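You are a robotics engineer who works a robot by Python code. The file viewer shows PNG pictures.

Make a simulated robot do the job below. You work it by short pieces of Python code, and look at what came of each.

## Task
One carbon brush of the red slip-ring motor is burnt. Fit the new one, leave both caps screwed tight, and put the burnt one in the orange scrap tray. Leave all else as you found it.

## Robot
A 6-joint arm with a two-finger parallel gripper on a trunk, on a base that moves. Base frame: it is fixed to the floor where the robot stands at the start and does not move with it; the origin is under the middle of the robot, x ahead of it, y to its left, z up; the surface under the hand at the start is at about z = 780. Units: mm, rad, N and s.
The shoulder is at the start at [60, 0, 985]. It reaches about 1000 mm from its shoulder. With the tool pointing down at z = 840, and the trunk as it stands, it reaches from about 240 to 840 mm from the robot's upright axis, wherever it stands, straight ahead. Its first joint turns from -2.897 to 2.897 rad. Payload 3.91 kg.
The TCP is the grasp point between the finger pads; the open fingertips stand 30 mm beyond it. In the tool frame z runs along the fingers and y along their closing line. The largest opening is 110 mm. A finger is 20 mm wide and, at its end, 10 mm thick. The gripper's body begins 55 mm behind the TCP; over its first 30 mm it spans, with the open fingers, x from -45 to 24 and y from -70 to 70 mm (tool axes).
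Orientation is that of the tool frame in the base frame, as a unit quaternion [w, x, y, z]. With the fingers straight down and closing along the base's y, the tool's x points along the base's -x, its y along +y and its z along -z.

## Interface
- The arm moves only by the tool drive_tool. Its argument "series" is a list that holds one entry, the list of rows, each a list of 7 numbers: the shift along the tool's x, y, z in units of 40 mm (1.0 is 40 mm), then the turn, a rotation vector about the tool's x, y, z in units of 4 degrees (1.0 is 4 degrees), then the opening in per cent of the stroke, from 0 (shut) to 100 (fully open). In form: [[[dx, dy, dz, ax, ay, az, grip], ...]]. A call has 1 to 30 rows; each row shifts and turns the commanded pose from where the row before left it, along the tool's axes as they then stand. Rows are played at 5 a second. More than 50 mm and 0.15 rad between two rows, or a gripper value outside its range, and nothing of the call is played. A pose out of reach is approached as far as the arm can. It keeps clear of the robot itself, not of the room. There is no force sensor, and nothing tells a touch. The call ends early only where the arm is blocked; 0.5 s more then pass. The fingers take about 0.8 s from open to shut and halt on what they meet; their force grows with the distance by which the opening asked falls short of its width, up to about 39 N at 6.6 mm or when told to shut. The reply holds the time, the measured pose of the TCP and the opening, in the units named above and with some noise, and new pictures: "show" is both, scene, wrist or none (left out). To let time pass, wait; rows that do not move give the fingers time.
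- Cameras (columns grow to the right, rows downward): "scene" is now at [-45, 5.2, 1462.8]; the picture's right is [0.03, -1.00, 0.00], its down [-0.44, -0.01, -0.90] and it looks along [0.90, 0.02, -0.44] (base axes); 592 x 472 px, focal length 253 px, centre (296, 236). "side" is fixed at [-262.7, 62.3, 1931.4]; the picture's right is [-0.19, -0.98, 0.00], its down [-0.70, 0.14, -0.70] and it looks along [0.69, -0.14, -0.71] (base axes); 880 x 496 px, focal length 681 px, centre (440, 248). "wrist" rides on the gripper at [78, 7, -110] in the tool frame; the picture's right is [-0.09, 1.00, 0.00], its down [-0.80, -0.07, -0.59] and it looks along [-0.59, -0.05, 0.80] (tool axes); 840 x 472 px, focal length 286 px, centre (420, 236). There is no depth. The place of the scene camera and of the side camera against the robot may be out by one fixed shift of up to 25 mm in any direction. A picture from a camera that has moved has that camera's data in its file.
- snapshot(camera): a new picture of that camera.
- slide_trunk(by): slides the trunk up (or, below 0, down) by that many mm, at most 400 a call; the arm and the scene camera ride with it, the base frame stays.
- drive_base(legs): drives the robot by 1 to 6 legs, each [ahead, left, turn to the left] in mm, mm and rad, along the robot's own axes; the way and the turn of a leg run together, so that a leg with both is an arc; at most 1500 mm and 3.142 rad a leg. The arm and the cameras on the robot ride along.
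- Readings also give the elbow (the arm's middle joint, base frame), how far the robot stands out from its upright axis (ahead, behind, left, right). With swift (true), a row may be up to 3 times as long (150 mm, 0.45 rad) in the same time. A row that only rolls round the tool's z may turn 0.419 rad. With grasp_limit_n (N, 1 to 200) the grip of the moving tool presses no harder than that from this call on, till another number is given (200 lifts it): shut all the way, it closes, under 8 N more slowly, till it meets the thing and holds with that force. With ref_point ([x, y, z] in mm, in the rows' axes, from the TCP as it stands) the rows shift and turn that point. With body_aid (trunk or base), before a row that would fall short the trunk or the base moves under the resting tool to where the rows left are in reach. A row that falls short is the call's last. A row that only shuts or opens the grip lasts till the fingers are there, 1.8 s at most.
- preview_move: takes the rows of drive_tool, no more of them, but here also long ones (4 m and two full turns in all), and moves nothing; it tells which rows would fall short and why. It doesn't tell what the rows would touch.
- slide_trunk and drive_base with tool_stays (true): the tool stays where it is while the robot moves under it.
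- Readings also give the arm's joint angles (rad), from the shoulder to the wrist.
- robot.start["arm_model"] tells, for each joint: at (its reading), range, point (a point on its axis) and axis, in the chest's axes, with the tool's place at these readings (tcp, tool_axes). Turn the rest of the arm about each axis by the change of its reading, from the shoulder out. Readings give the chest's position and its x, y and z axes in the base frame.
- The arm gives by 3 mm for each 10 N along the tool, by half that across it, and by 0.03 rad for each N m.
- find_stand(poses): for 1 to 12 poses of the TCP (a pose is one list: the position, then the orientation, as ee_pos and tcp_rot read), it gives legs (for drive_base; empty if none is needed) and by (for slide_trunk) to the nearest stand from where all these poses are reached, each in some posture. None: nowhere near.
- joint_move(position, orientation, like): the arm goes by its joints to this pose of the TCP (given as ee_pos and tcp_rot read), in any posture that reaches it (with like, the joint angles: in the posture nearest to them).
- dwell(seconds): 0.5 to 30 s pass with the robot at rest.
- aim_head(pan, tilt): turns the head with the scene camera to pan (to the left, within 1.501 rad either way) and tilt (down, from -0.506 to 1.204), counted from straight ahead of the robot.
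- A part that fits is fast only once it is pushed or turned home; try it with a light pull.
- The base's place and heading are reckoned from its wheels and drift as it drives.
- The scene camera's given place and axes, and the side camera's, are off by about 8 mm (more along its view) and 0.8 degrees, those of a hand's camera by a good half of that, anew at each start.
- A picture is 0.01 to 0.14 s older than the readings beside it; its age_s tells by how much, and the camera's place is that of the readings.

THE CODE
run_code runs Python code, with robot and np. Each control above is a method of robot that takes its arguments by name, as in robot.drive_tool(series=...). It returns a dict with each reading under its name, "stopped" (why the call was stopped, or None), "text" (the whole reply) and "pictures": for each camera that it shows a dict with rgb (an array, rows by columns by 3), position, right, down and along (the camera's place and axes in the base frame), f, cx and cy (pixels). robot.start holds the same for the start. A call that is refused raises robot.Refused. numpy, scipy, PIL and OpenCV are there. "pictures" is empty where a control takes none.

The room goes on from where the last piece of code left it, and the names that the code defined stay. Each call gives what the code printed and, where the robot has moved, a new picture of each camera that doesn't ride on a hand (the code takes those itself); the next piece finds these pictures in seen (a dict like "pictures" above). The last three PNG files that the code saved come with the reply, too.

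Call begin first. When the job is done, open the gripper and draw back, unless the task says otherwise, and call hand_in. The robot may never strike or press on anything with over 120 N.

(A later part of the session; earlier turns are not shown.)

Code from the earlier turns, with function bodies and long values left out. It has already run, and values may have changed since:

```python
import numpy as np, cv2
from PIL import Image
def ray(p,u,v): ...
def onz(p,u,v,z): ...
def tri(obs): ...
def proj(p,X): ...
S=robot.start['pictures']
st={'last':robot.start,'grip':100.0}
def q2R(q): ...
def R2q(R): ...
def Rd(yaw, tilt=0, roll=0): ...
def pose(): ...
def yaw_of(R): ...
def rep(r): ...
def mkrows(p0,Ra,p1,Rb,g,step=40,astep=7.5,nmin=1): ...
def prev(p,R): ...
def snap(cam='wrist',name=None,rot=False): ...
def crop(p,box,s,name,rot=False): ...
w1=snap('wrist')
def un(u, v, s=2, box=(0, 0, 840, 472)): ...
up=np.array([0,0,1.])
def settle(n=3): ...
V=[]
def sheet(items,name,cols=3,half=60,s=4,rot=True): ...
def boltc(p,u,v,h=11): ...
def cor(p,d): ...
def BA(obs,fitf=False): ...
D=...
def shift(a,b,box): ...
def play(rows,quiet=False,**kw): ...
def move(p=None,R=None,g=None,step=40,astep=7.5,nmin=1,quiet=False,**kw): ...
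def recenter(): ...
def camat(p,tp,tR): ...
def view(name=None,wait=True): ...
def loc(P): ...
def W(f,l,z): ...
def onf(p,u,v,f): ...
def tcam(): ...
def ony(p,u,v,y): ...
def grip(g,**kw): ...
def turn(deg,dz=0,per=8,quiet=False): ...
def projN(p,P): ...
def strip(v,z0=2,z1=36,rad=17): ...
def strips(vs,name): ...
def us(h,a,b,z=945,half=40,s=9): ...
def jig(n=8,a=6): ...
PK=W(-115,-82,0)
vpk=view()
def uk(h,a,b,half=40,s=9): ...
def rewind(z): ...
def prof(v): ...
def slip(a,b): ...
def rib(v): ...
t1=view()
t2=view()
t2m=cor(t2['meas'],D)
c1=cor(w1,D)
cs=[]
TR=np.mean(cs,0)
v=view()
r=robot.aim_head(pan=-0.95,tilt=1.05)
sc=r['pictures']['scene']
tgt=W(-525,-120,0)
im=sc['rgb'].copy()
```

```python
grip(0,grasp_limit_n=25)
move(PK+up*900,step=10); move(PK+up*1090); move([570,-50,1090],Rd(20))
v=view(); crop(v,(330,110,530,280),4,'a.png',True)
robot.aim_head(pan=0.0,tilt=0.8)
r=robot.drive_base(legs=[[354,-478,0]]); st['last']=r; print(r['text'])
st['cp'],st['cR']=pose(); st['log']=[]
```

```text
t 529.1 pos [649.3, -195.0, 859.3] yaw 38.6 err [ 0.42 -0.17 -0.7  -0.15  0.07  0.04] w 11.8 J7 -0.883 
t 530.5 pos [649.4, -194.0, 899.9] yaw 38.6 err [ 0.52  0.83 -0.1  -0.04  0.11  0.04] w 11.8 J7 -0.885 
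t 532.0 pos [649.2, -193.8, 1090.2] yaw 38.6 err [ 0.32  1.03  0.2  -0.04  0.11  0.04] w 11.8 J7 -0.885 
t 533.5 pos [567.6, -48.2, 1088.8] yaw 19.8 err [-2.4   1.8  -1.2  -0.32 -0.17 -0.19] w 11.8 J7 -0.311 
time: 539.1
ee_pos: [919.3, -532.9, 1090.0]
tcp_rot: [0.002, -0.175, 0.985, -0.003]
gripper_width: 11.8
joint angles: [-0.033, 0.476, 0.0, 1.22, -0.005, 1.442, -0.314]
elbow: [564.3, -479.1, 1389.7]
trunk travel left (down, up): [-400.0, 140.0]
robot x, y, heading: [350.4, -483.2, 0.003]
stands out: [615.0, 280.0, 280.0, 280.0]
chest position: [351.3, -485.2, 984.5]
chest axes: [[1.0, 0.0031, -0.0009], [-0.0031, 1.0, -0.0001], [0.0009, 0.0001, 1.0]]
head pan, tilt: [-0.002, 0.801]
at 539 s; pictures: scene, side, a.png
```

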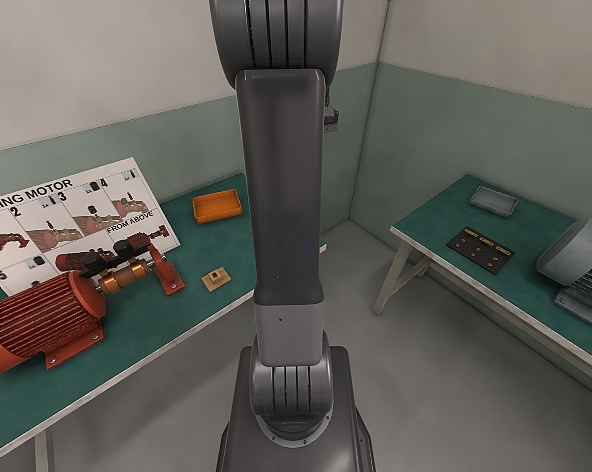

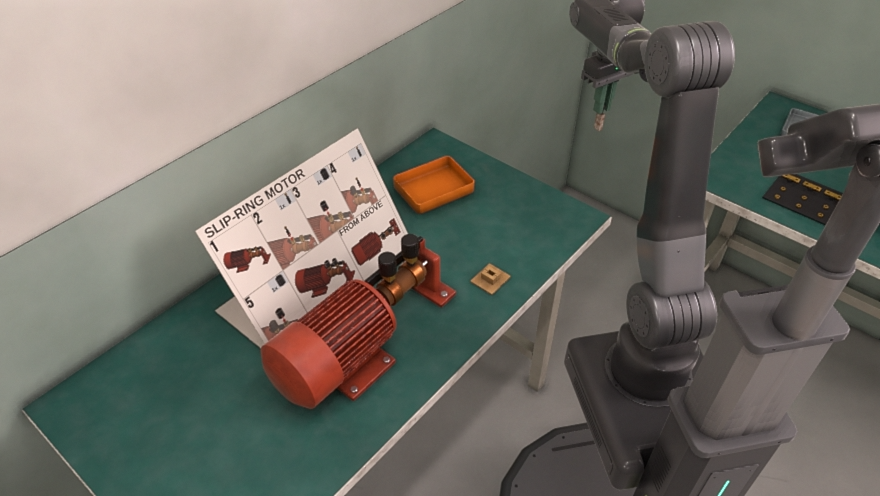

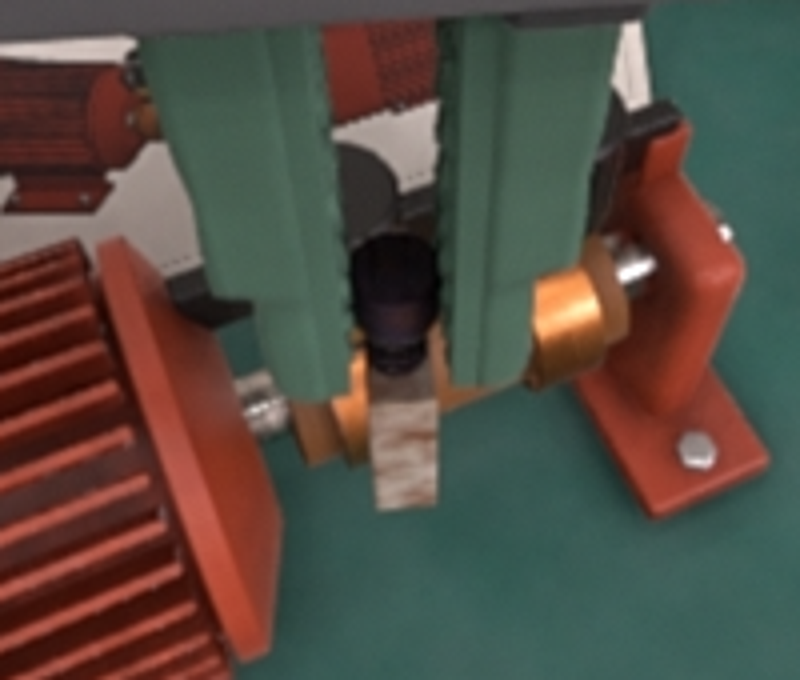

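```python
prev([1051,-175,900],Rd(21))
move([990,-320,980],Rd(21),step=30); move([1051,-178,920],Rd(21),step=25)
v=view(); vtr=v; crop(v,(0,0,840,472),2,'a.png',True)
```

```text
every row is in reach
t 541.8 pos [991.8, -319.1, 979.1] yaw 21.1 err [ 1.8   0.9  -0.9  -0.15  0.2   0.09] w 11.8 J7 0.017 
t 543.7 pos [1052.1, -178.0, 919.1] yaw 21.1 err [ 1.1  -0.   -0.9  -0.25  0.07  0.09] w 11.8 J7 0.171
at 544 s; pictures: scene, side, a.png
```

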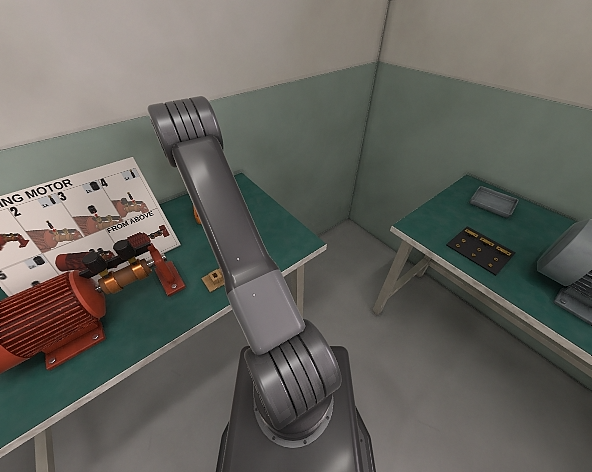

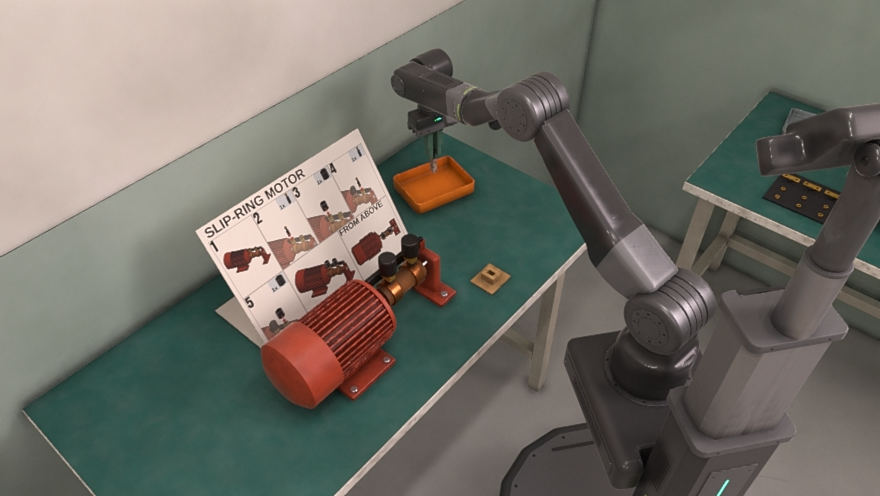

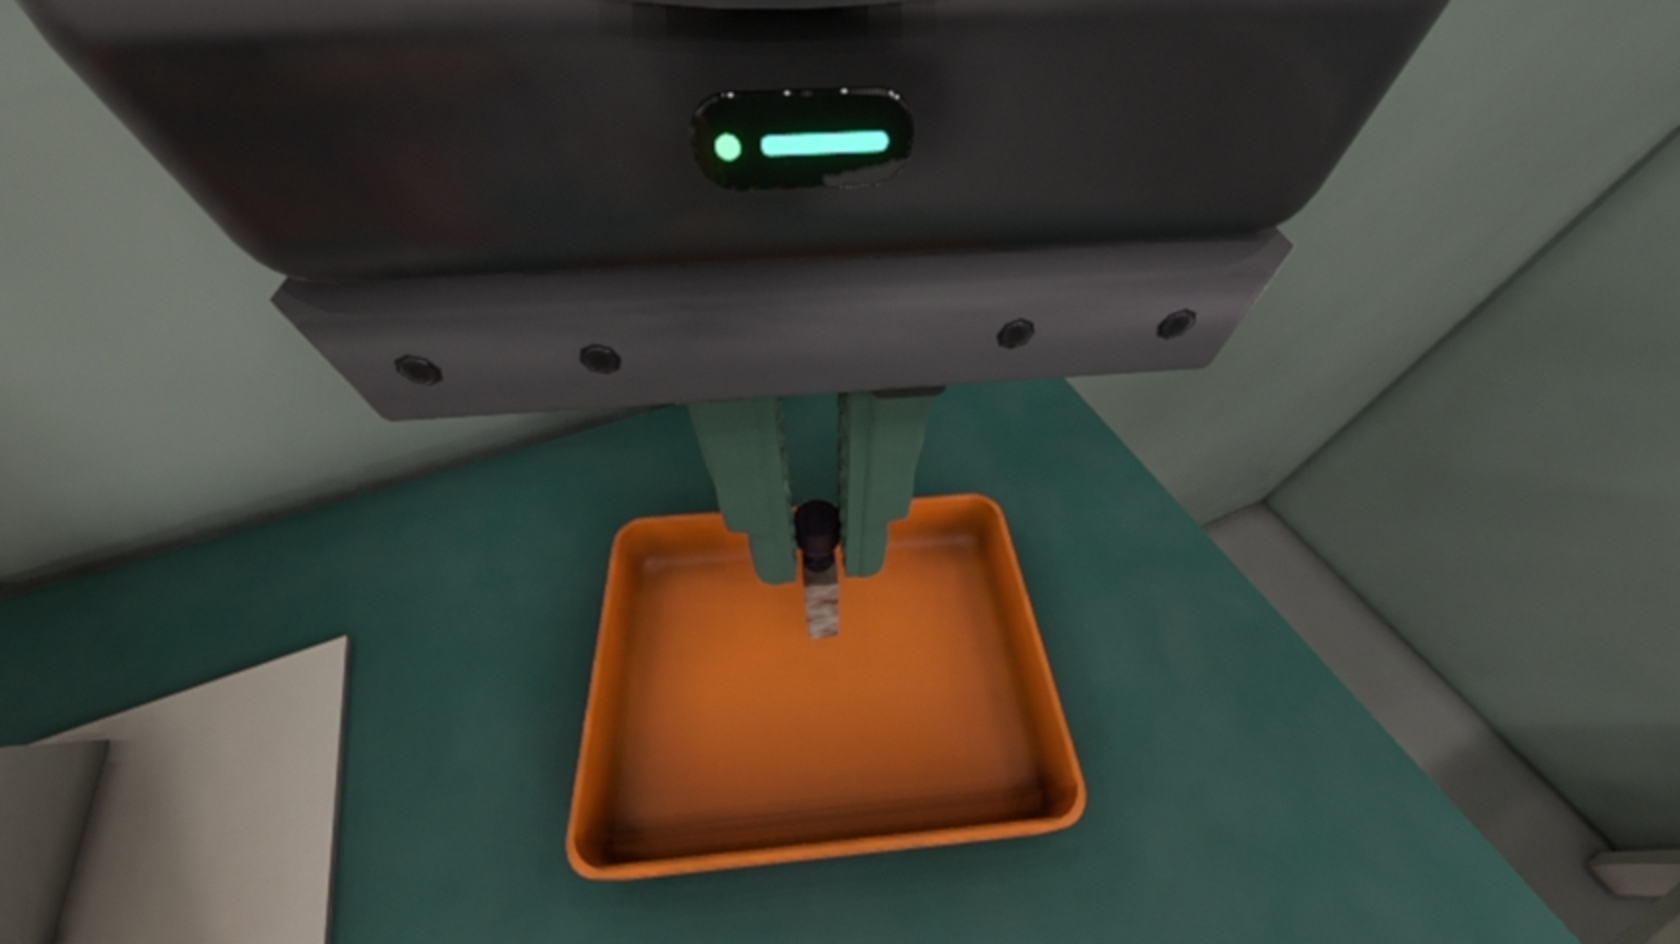

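```python
cs=[onz(vtr,*un(*p),811) for p in [(618,522),(995,494),(1090,822),(566,880)]]; print(cs)
TRc=np.mean(cs,0)*[1,1,0]; print(TRc)
h=np.array([np.cos(np.radians(21)),np.sin(np.radians(21)),0])
Pt=TRc-38*h
prev(Pt+up*850,Rd(21,45))
move(Pt+up*920,Rd(21,45),astep=6)
move(Pt+up*852,step=12); v=view(); crop(v,(0,0,840,472),2,'a.png',True)
```

```text
[array([1079.14,  -73.67,  811.  ]), array([1140.64, -233.62,  811.  ]), array([1018.6 , -279.27,  811.  ]), array([ 957.83, -121.93,  811.  ])]
[1049.05 -177.12    0.  ]
would fall short: row 7 (row 7: the arm can't take that pose from this posture; short by 10.0 mm and 0.105 rad; another posture of the arm reaches the last pose; with body_aid the robot looks for a place from which the rows are in reach)
t 546.4 pos [1016.1, -189.9, 918.8] yaw 20.9 err [ 2.52  0.84 -1.2  -0.98  2.38 -0.14] w 11.8 J7 1.36 
t 548.2 pos [1012.1, -191.0, 853.2] yaw 20.7 err [-1.48 -0.26  1.2  -0.98  2.02 -0.29] w 11.8 J7 2.841
at 549 s; pictures: scene, side, a.png
```

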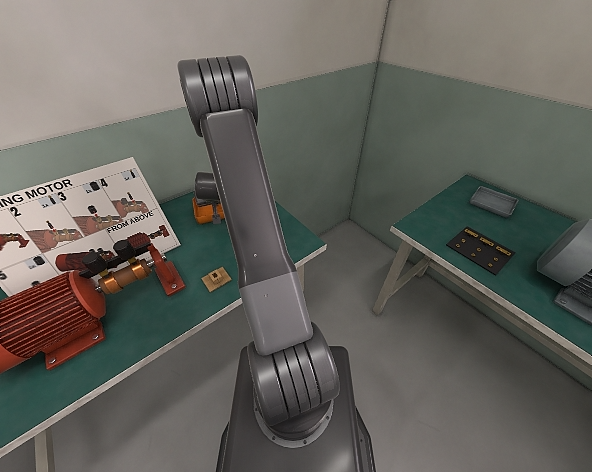

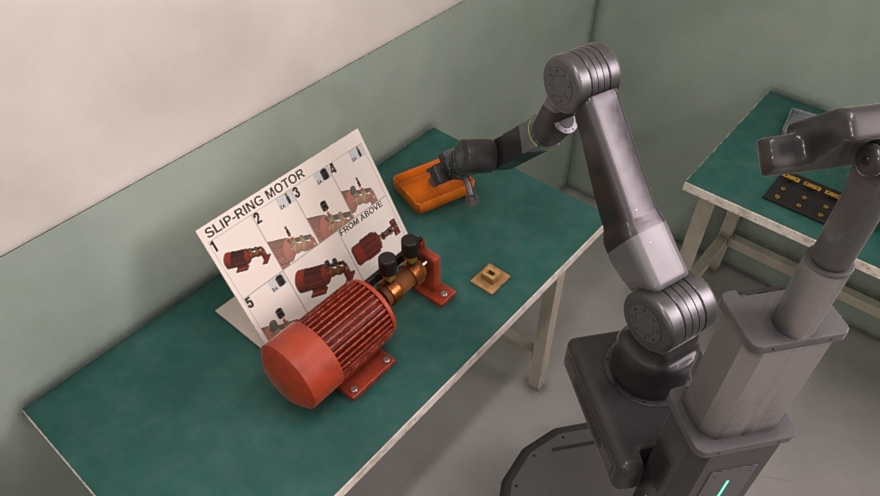

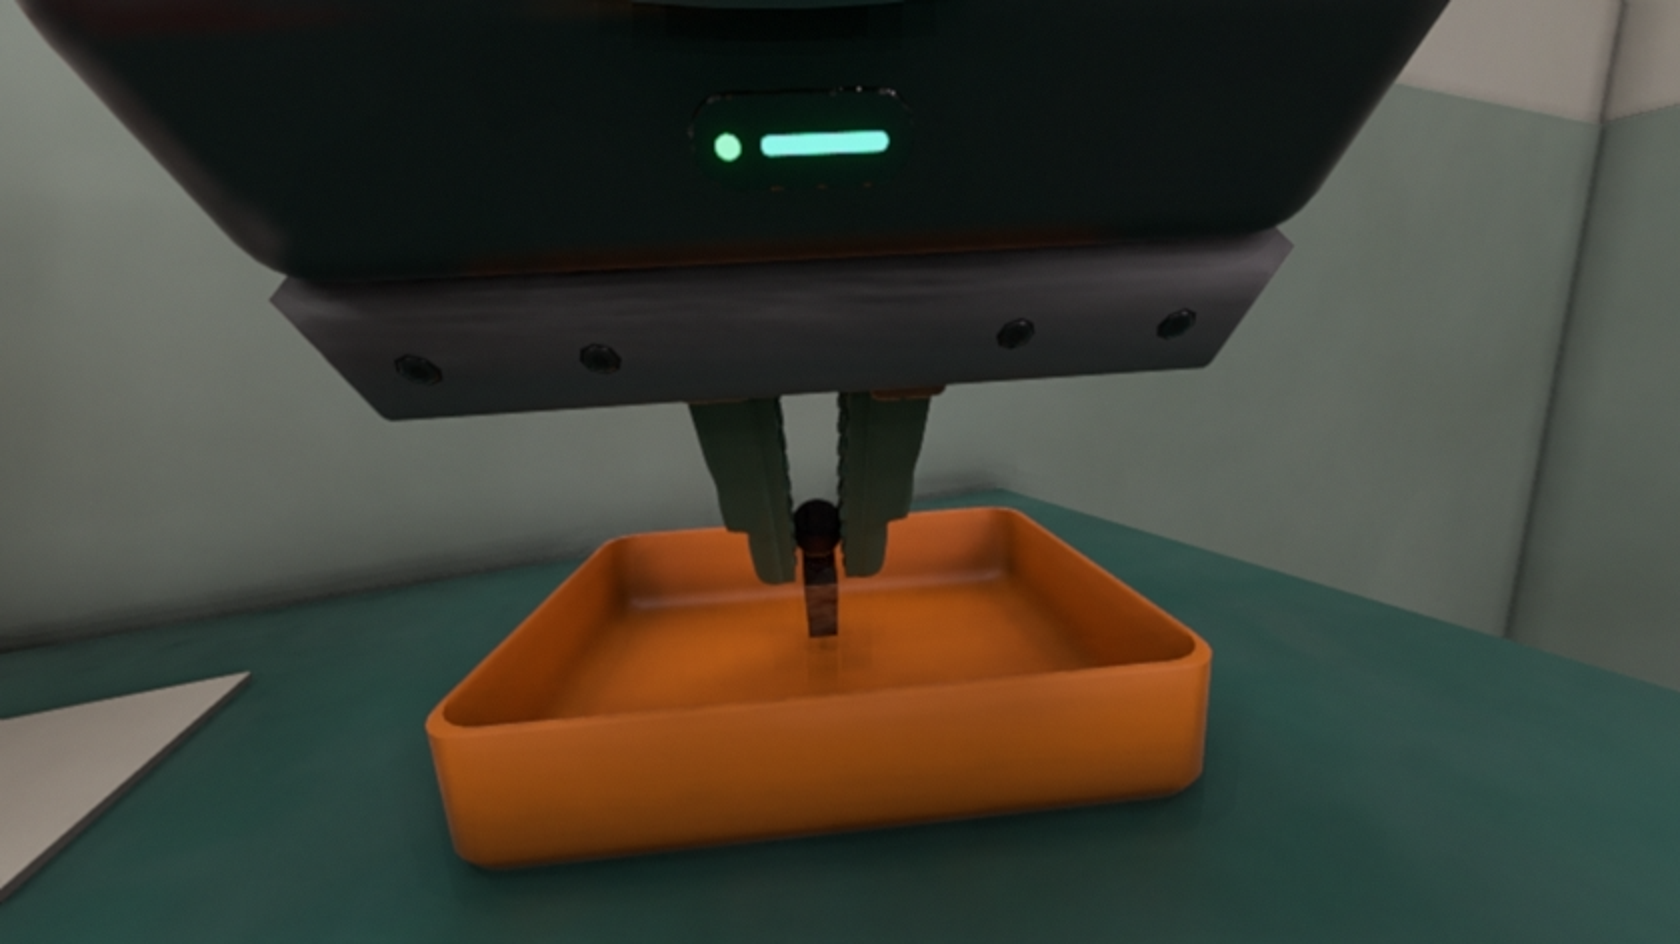

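```python
print(st['last']['text'])
st['cp'],st['cR']=pose(); st['log']=[]
prev(st['cp']-up*30,st['cR']); prev(st['cp']+up*100,st['cR']); prev(st['cp']-st['cR'][:,2]*120,st['cR'])
```

```text
time: 548.7
ee_pos: [1013.9, -190.4, 852.2]
tcp_rot: [0.358, -0.169, 0.916, 0.064]
gripper_width: 11.8
joint angles: [-0.358, 0.904, 0.0, 1.497, -2.84, 0.005, 2.836]
elbow: [697.4, -373.3, 1288.8]
trunk travel left (down, up): [-400.0, 140.0]
robot x, y, heading: [350.4, -483.2, 0.003]
stands out: [694.0, 280.0, 338.0, 280.0]
chest position: [352.7, -484.3, 985.3]
chest axes: [[1.0, 0.0032, -0.0015], [-0.0032, 1.0, -0.0008], [0.0015, 0.0008, 1.0]]
head pan, tilt: [-0.002, 0.801]
every row is in reach
every row is in reach
every row is in reach
at 549 s; pictures: scene, side
```

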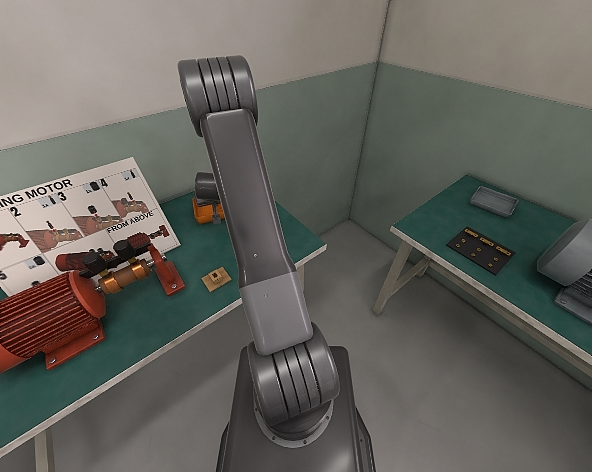

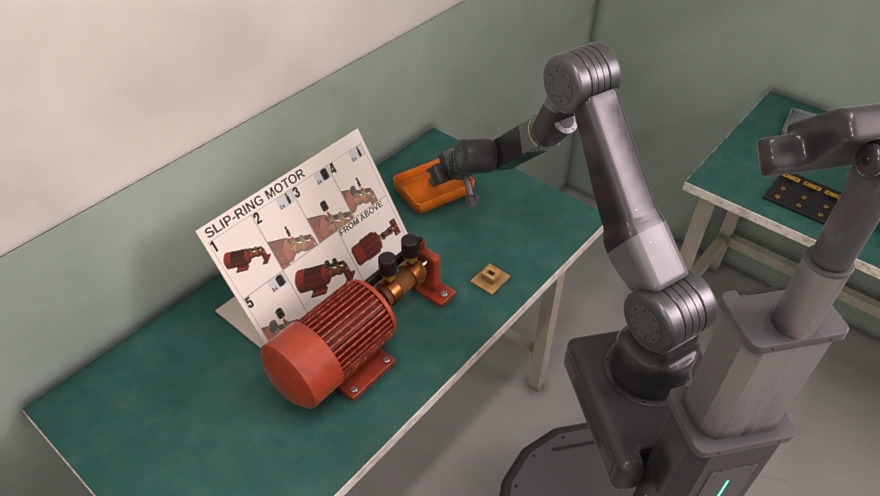

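```python
p0=st['cp'].copy()
move(p0-up*5,step=3); grip(0,grasp_limit_n=4); L=[view()]
for dz in (10,16,22,28):
    r=move(p0-up*dz,step=2); L.append(view()); print(r['joint angles'])
    if st['log'][-1][2]>3.5 or r['stopped']: break
sheet([(g,(430,150)) for g in L],'a.png',half=90,s=3,cols=3)
```

```text
t 549.6 pos [1012.2, -190.7, 847.9] yaw 20.7 err [-1.7  -0.3   0.7  -0.06 -0.01 -0.15] w 11.8 J7 2.843 
t 550.0 pos [1012.1, -191.1, 847.7] yaw 20.8 err [-1.8  -0.7   0.5  -0.13  0.13 -0.05] w 12.4 J7 2.841 
t 551.4 pos [1012.9, -190.9, 843.7] yaw 20.8 err [-1.   -0.5   1.5  -0.1  -0.02 -0.04] w 12.0 J7 2.855 
[-0.36, 0.92, 0.0, 1.496, -2.859, 0.019, 2.855]
t 553.0 pos [1013.7, -190.1, 837.1] yaw 20.6 err [-0.2   0.3   0.9  -0.28 -0.01 -0.25] w 12.0 J7 2.878 
[-0.36, 0.93, 0.0, 1.492, -2.882, 0.026, 2.878]
t 554.6 pos [1013.3, -188.8, 831.3] yaw 20.6 err [-0.6   1.6   1.1  -0.45  0.07 -0.18] w 12.0 J7 2.878 
[-0.361, 0.942, 0.0, 1.491, -2.882, 0.037, 2.878]
t 556.9 pos [1012.4, -190.6, 824.8] yaw 20.5 err [-1.5  -0.2   0.6  -0.53  0.16 -0.31] w 12.0 J7 2.88 
[-0.361, 0.951, 0.0, 1.492, -2.882, 0.045, 2.88]
at 557 s; pictures: scene, side, a.png
```

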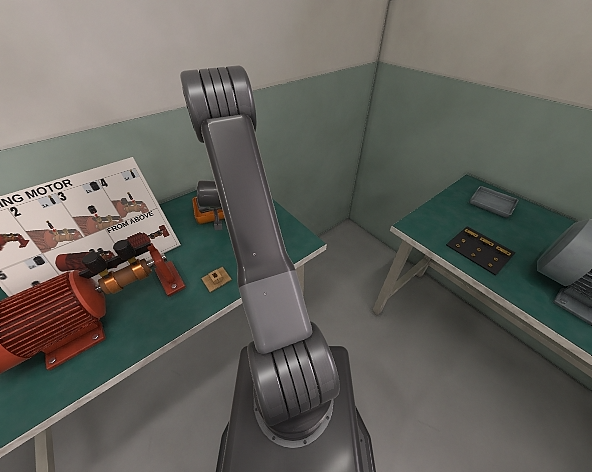

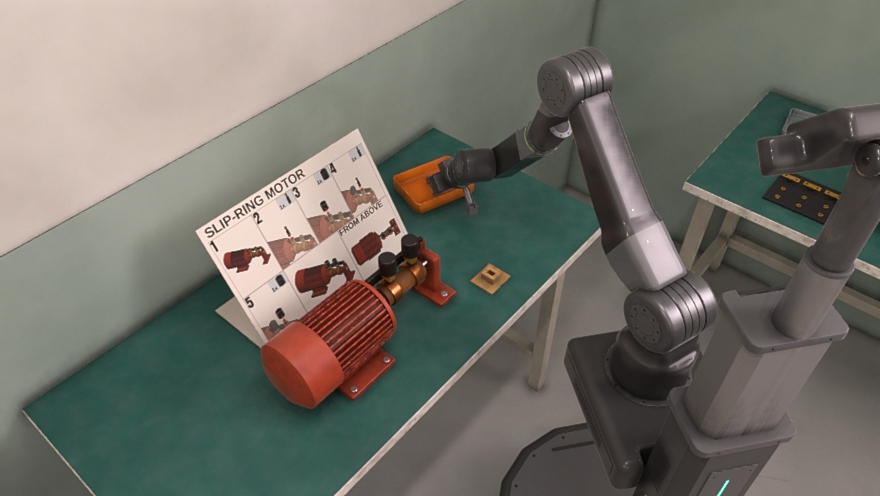

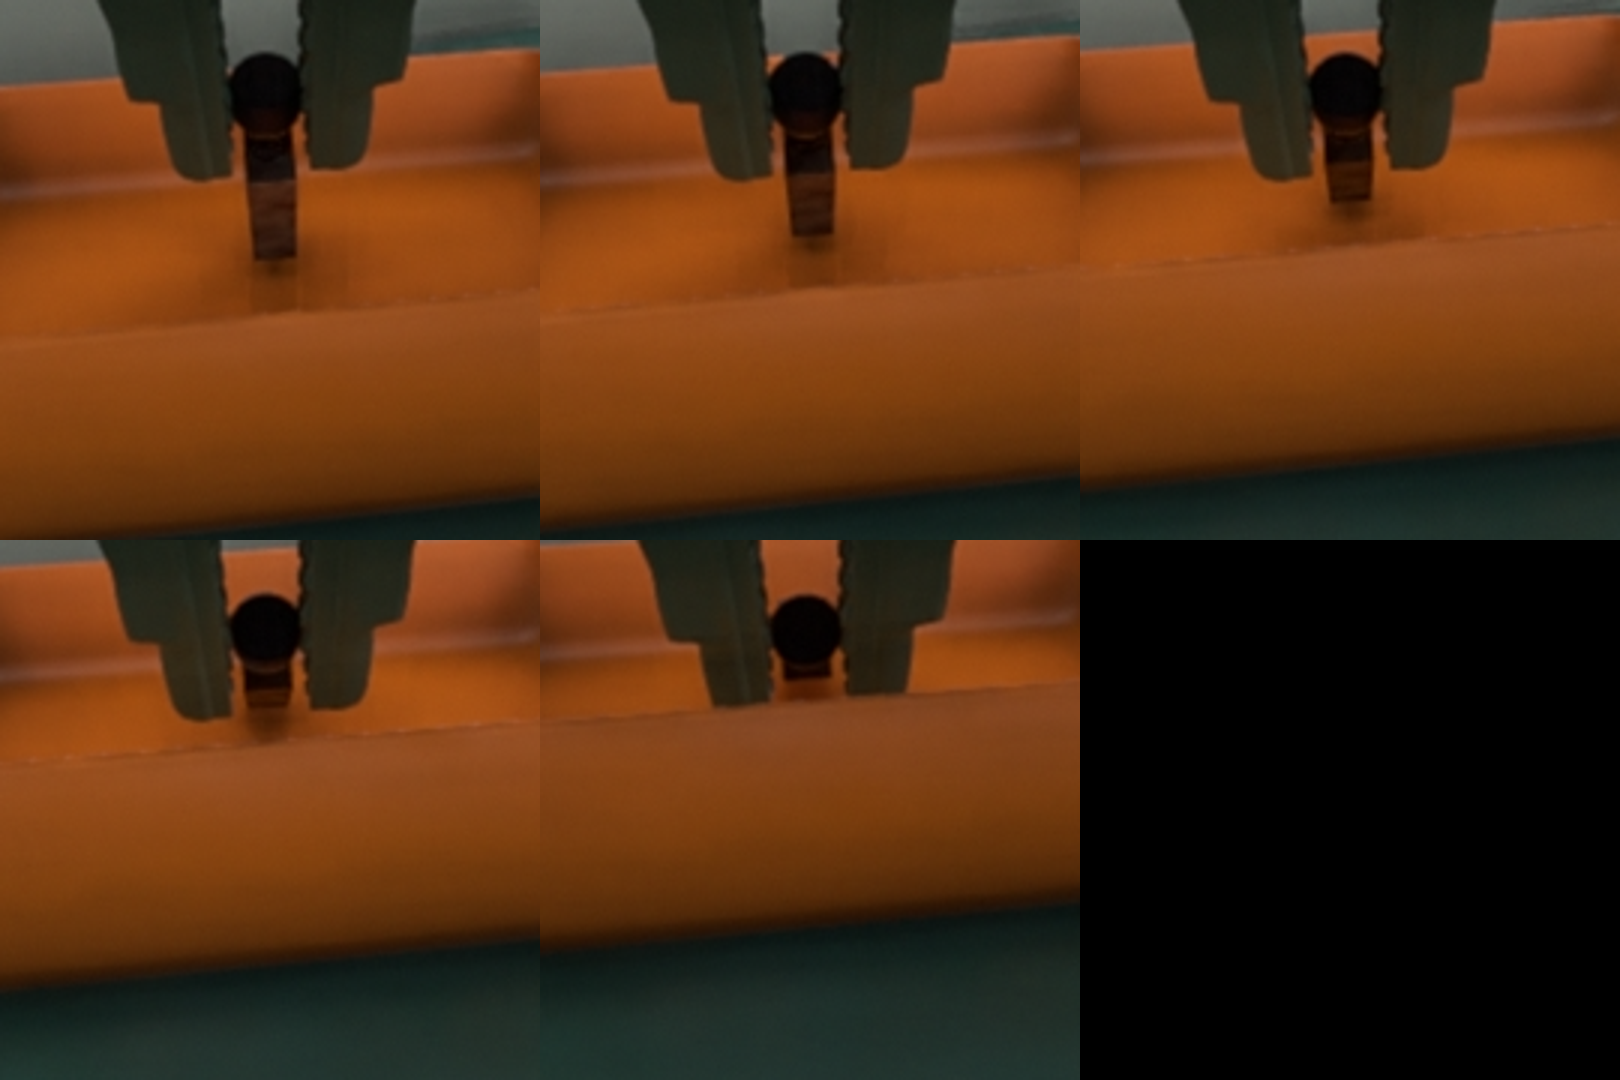

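```python
move(p0-up*33,step=2)
play([[0,0,0,0,0,0,g] for g in (10,13,16,20,25,30,30)]); st['grip']=30
robot.dwell(seconds=0.7)
r=move(p0+up*110,step=12); print(r['text'])
v=view(); crop(v,(0,0,840,472),2,'a.png',True)
```

```text
t 558.9 pos [1011.8, -190.6, 821.7] yaw 20.5 err [-2.1  -0.2   2.5  -0.53  0.16 -0.31] w 12.0 J7 2.878 
t 560.9 pos [1011.6, -190.2, 821.6] yaw 20.5 err [-2.3   0.2   2.4  -0.55 -0.32 -0.37] w 33.2 J7 2.843 
t 564.4 pos [1013.1, -188.2, 965.6] yaw 20.3 err [-0.8   2.2   3.4  -0.41 -0.03 -0.54] w 33.2 J7 0.84 
time: 564.4
ee_pos: [1013.1, -188.2, 965.6]
tcp_rot: [0.358, -0.166, 0.917, 0.059]
gripper_width: 33.2
joint angles: [-0.579, 0.723, 0.0, 1.492, -0.695, 0.253, 0.84]
elbow: [618.7, -349.2, 1341.7]
joints allow a turn about the tool's z of: [2.094, -3.84]
trunk travel left (down, up): [-400.0, 140.0]
robot x, y, heading: [350.4, -483.2, 0.003]
stands out: [697.0, 280.0, 342.0, 280.0]
chest position: [352.8, -484.8, 984.5]
chest axes: [[1.0, 0.0032, -0.001], [-0.0032, 1.0, -0.001], [0.001, 0.001, 1.0]]
head pan, tilt: [-0.002, 0.801]
at 565 s; pictures: scene, side, a.png
```

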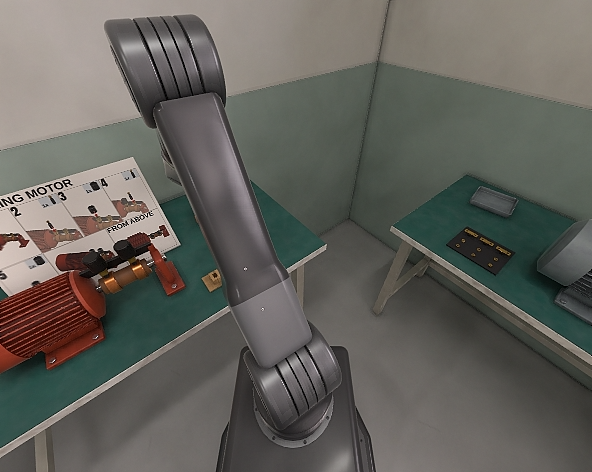

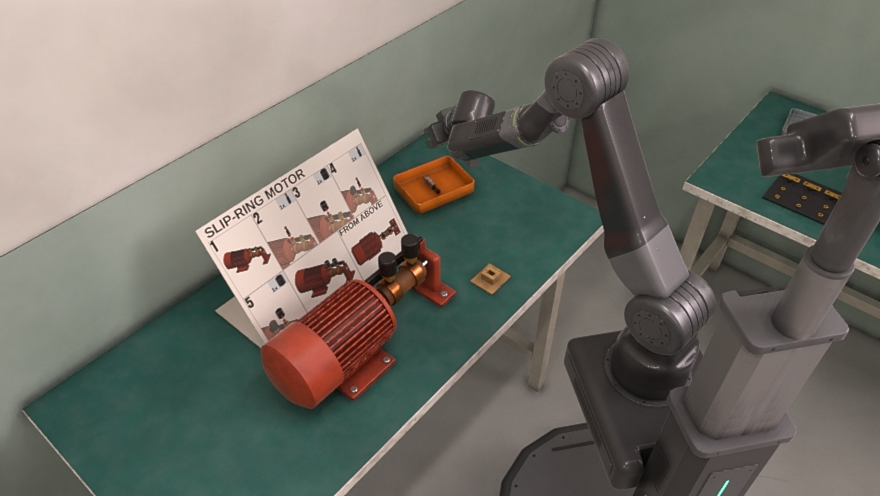

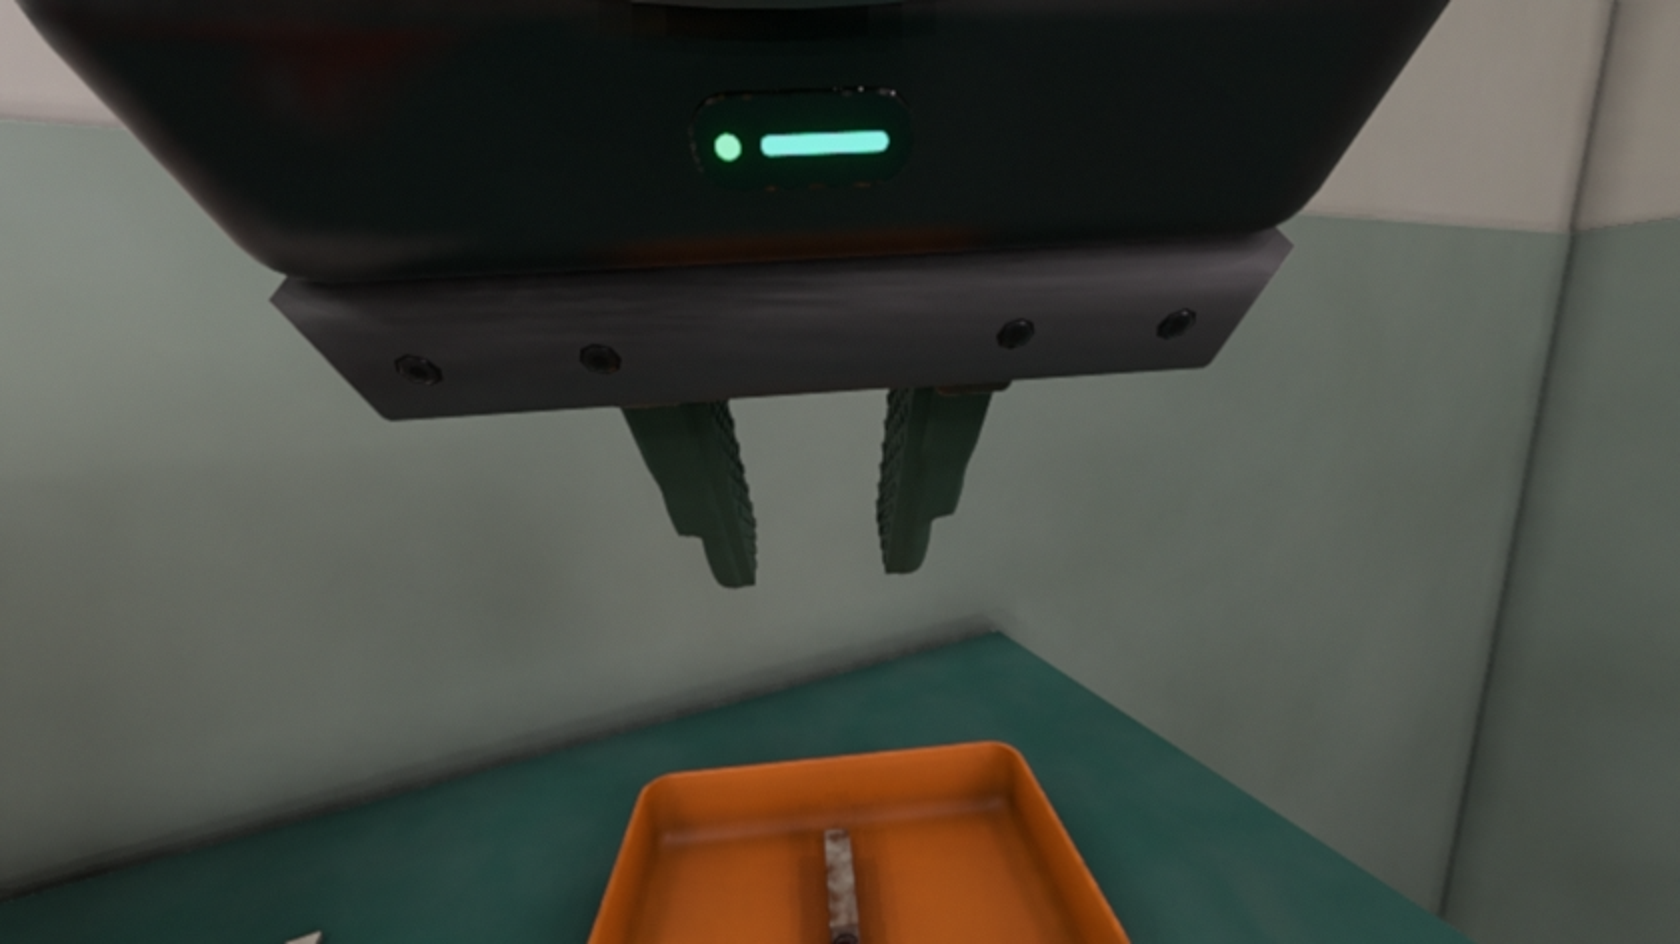

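```python
st['cp'],st['cR']=pose()
move([940,-290,1090],Rd(21,10),g=100,step=25,astep=5,grasp_limit_n=200)
vT=view(); crop(vT,(250,0,590,260),3,'c.png',True)
prev(W(-120,0,1080),Rd(38.6,12))
move(W(-120,0,1080),Rd(38.6,12),step=30)
move(W(-110,0,990),step=20)
v=view(); crop(v,(250,60,620,280),4,'a.png',True)
move(W(-130,-100,1150),Rd(38.6,0),step=30)
move([830,-480,1150],Rd(10,0),step=30)
s=snap('side')
box=(190,110,550,420)
a=Image.fromarray(S['side']['rgb']).crop(box).resize((828,713),Image.BICUBIC); b=Image.fromarray(s['rgb']).crop(box).resize((828,713),Image.BICUBIC)
o=Image.new('RGB',(1656,713)); o.paste(a,(0,0)); o.paste(b,(828,0)); o.save('b.png')
for n,bx in [('tray',(390,150,480,165+50)),('stand',(468,275,514,297)),('pedestal',(425,250,460,308)),('board',(310,125,375,215))]:
    print(n,shift(S['side'],s,bx))
```

```text
t 566.9 pos [938.6, -289.1, 1091.1] yaw 21.3 err [-1.4   0.9   1.1  -0.1  -0.17  0.28] w 110.1 J7 0.113 
every row is in reach
t 570.5 pos [592.8, -133.2, 1081.3] yaw 38.7 err [-1.02  0.67  1.3  -0.31 -0.04  0.14] w 110.1 J7 0.695 
t 572.6 pos [599.8, -128.9, 990.3] yaw 38.9 err [-1.83 -1.27  0.3  -0.25  0.1   0.26] w 110.1 J7 0.721 
t 575.1 pos [647.0, -218.4, 1150.3] yaw 38.9 err [-1.39 -0.14  0.3  -0.    0.    0.3 ] w 110.1 J7 0.347 
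t 578.5 pos [831.4, -481.7, 1150.3] yaw 10.3 err [ 1.4  -1.7   0.3   0.09  0.24  0.33] w 110.1 J7 -0.014 
tray [-0.04 -0.03]
stand [-0.17  0.13]
pedestal [-0.15  0.04]
board [0.03 0.05]
at 579 s; pictures: scene, side, c.png, a.png, b.png
```

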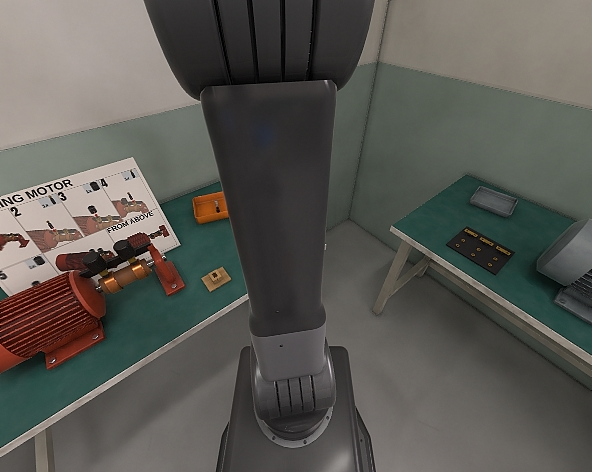

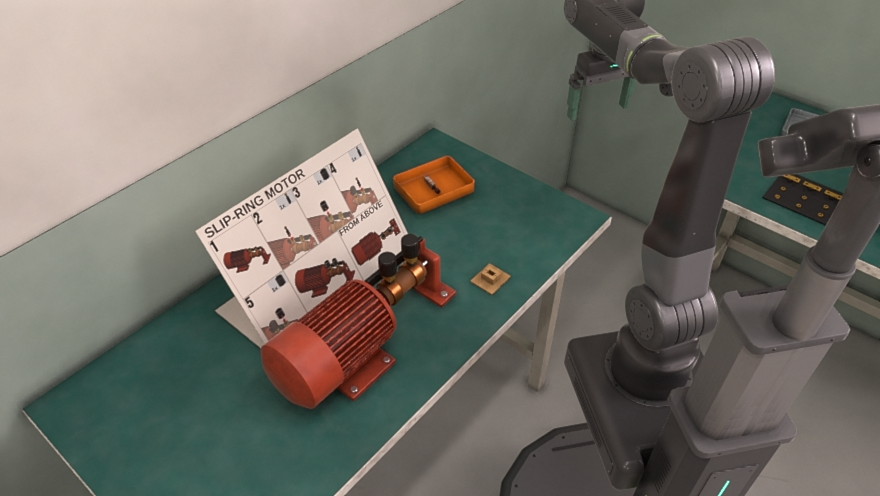

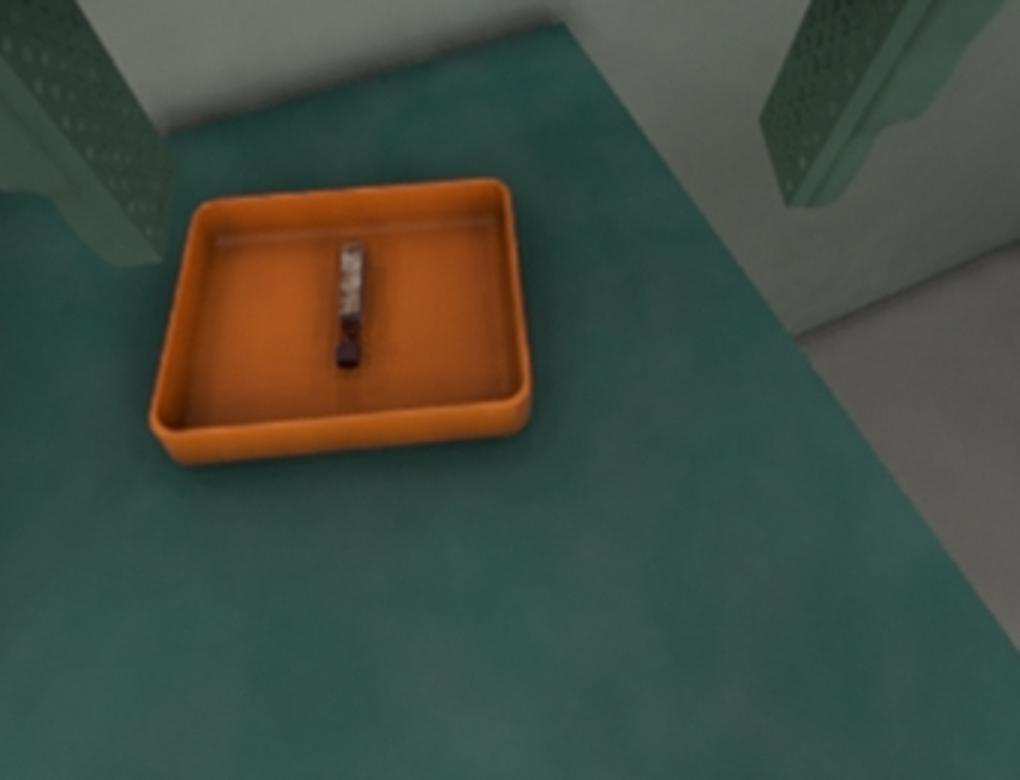

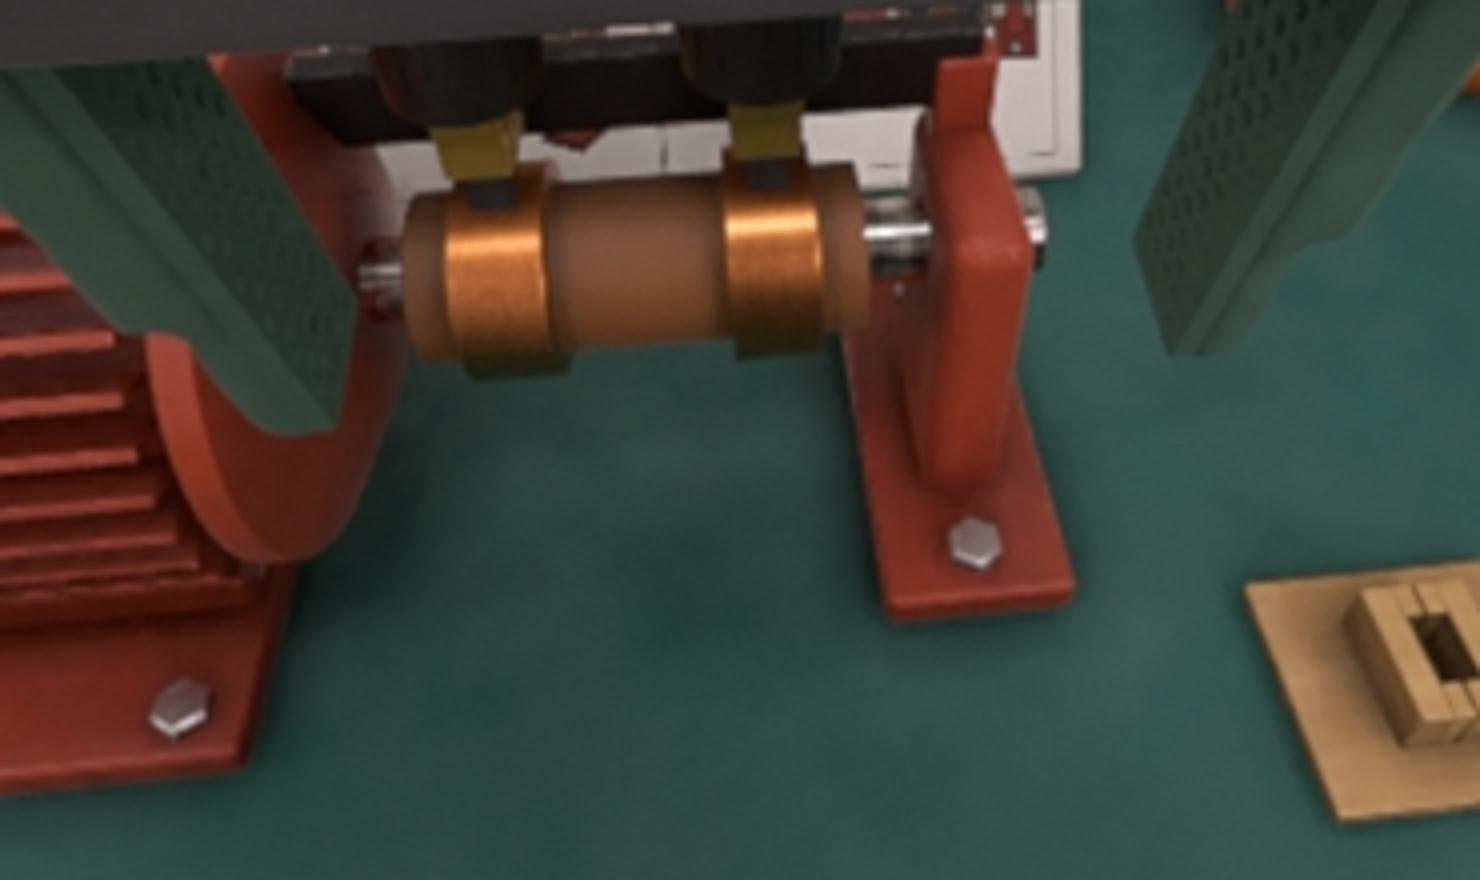

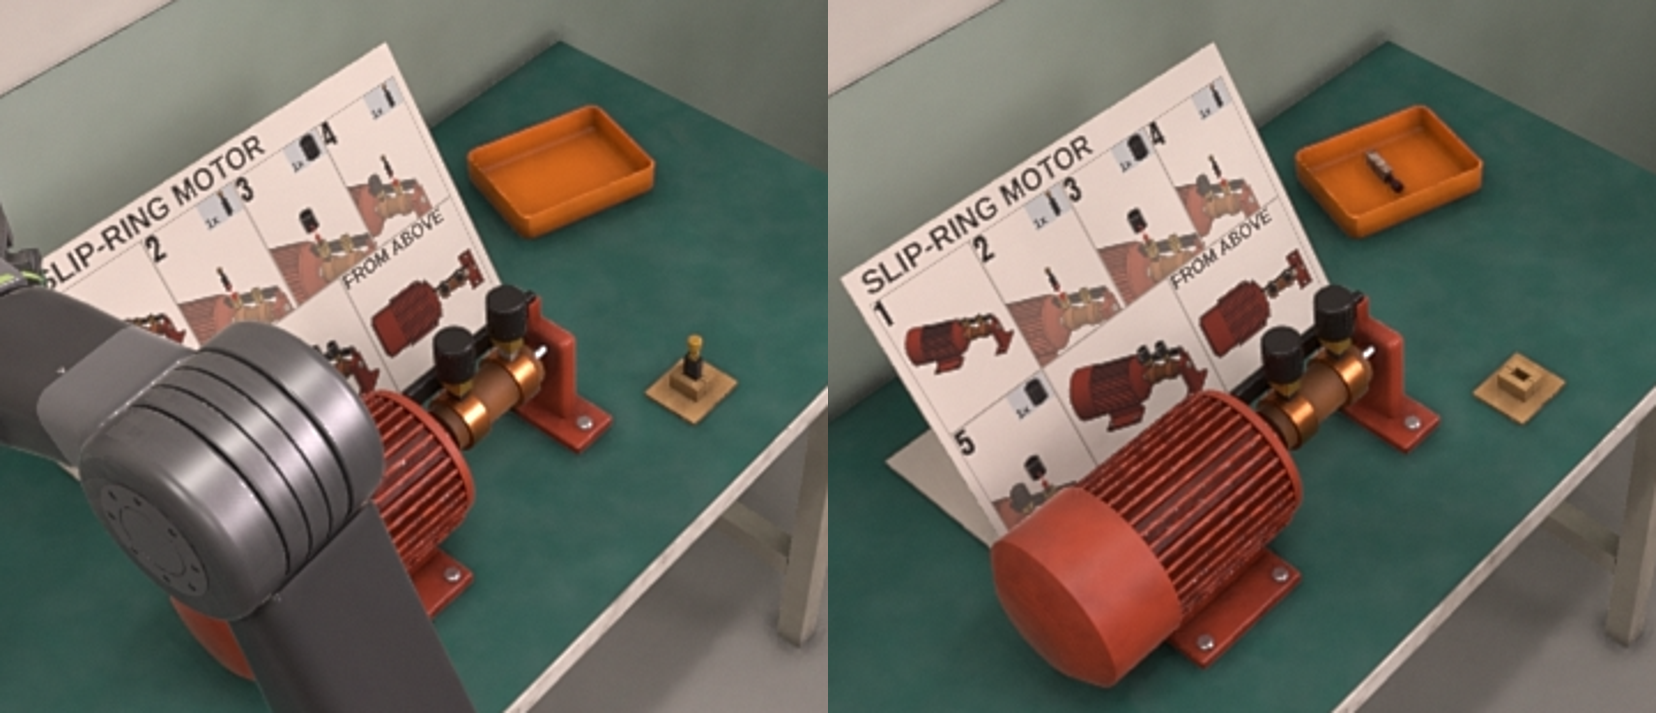

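Request:
hand_in()

```text
Handed in.
```

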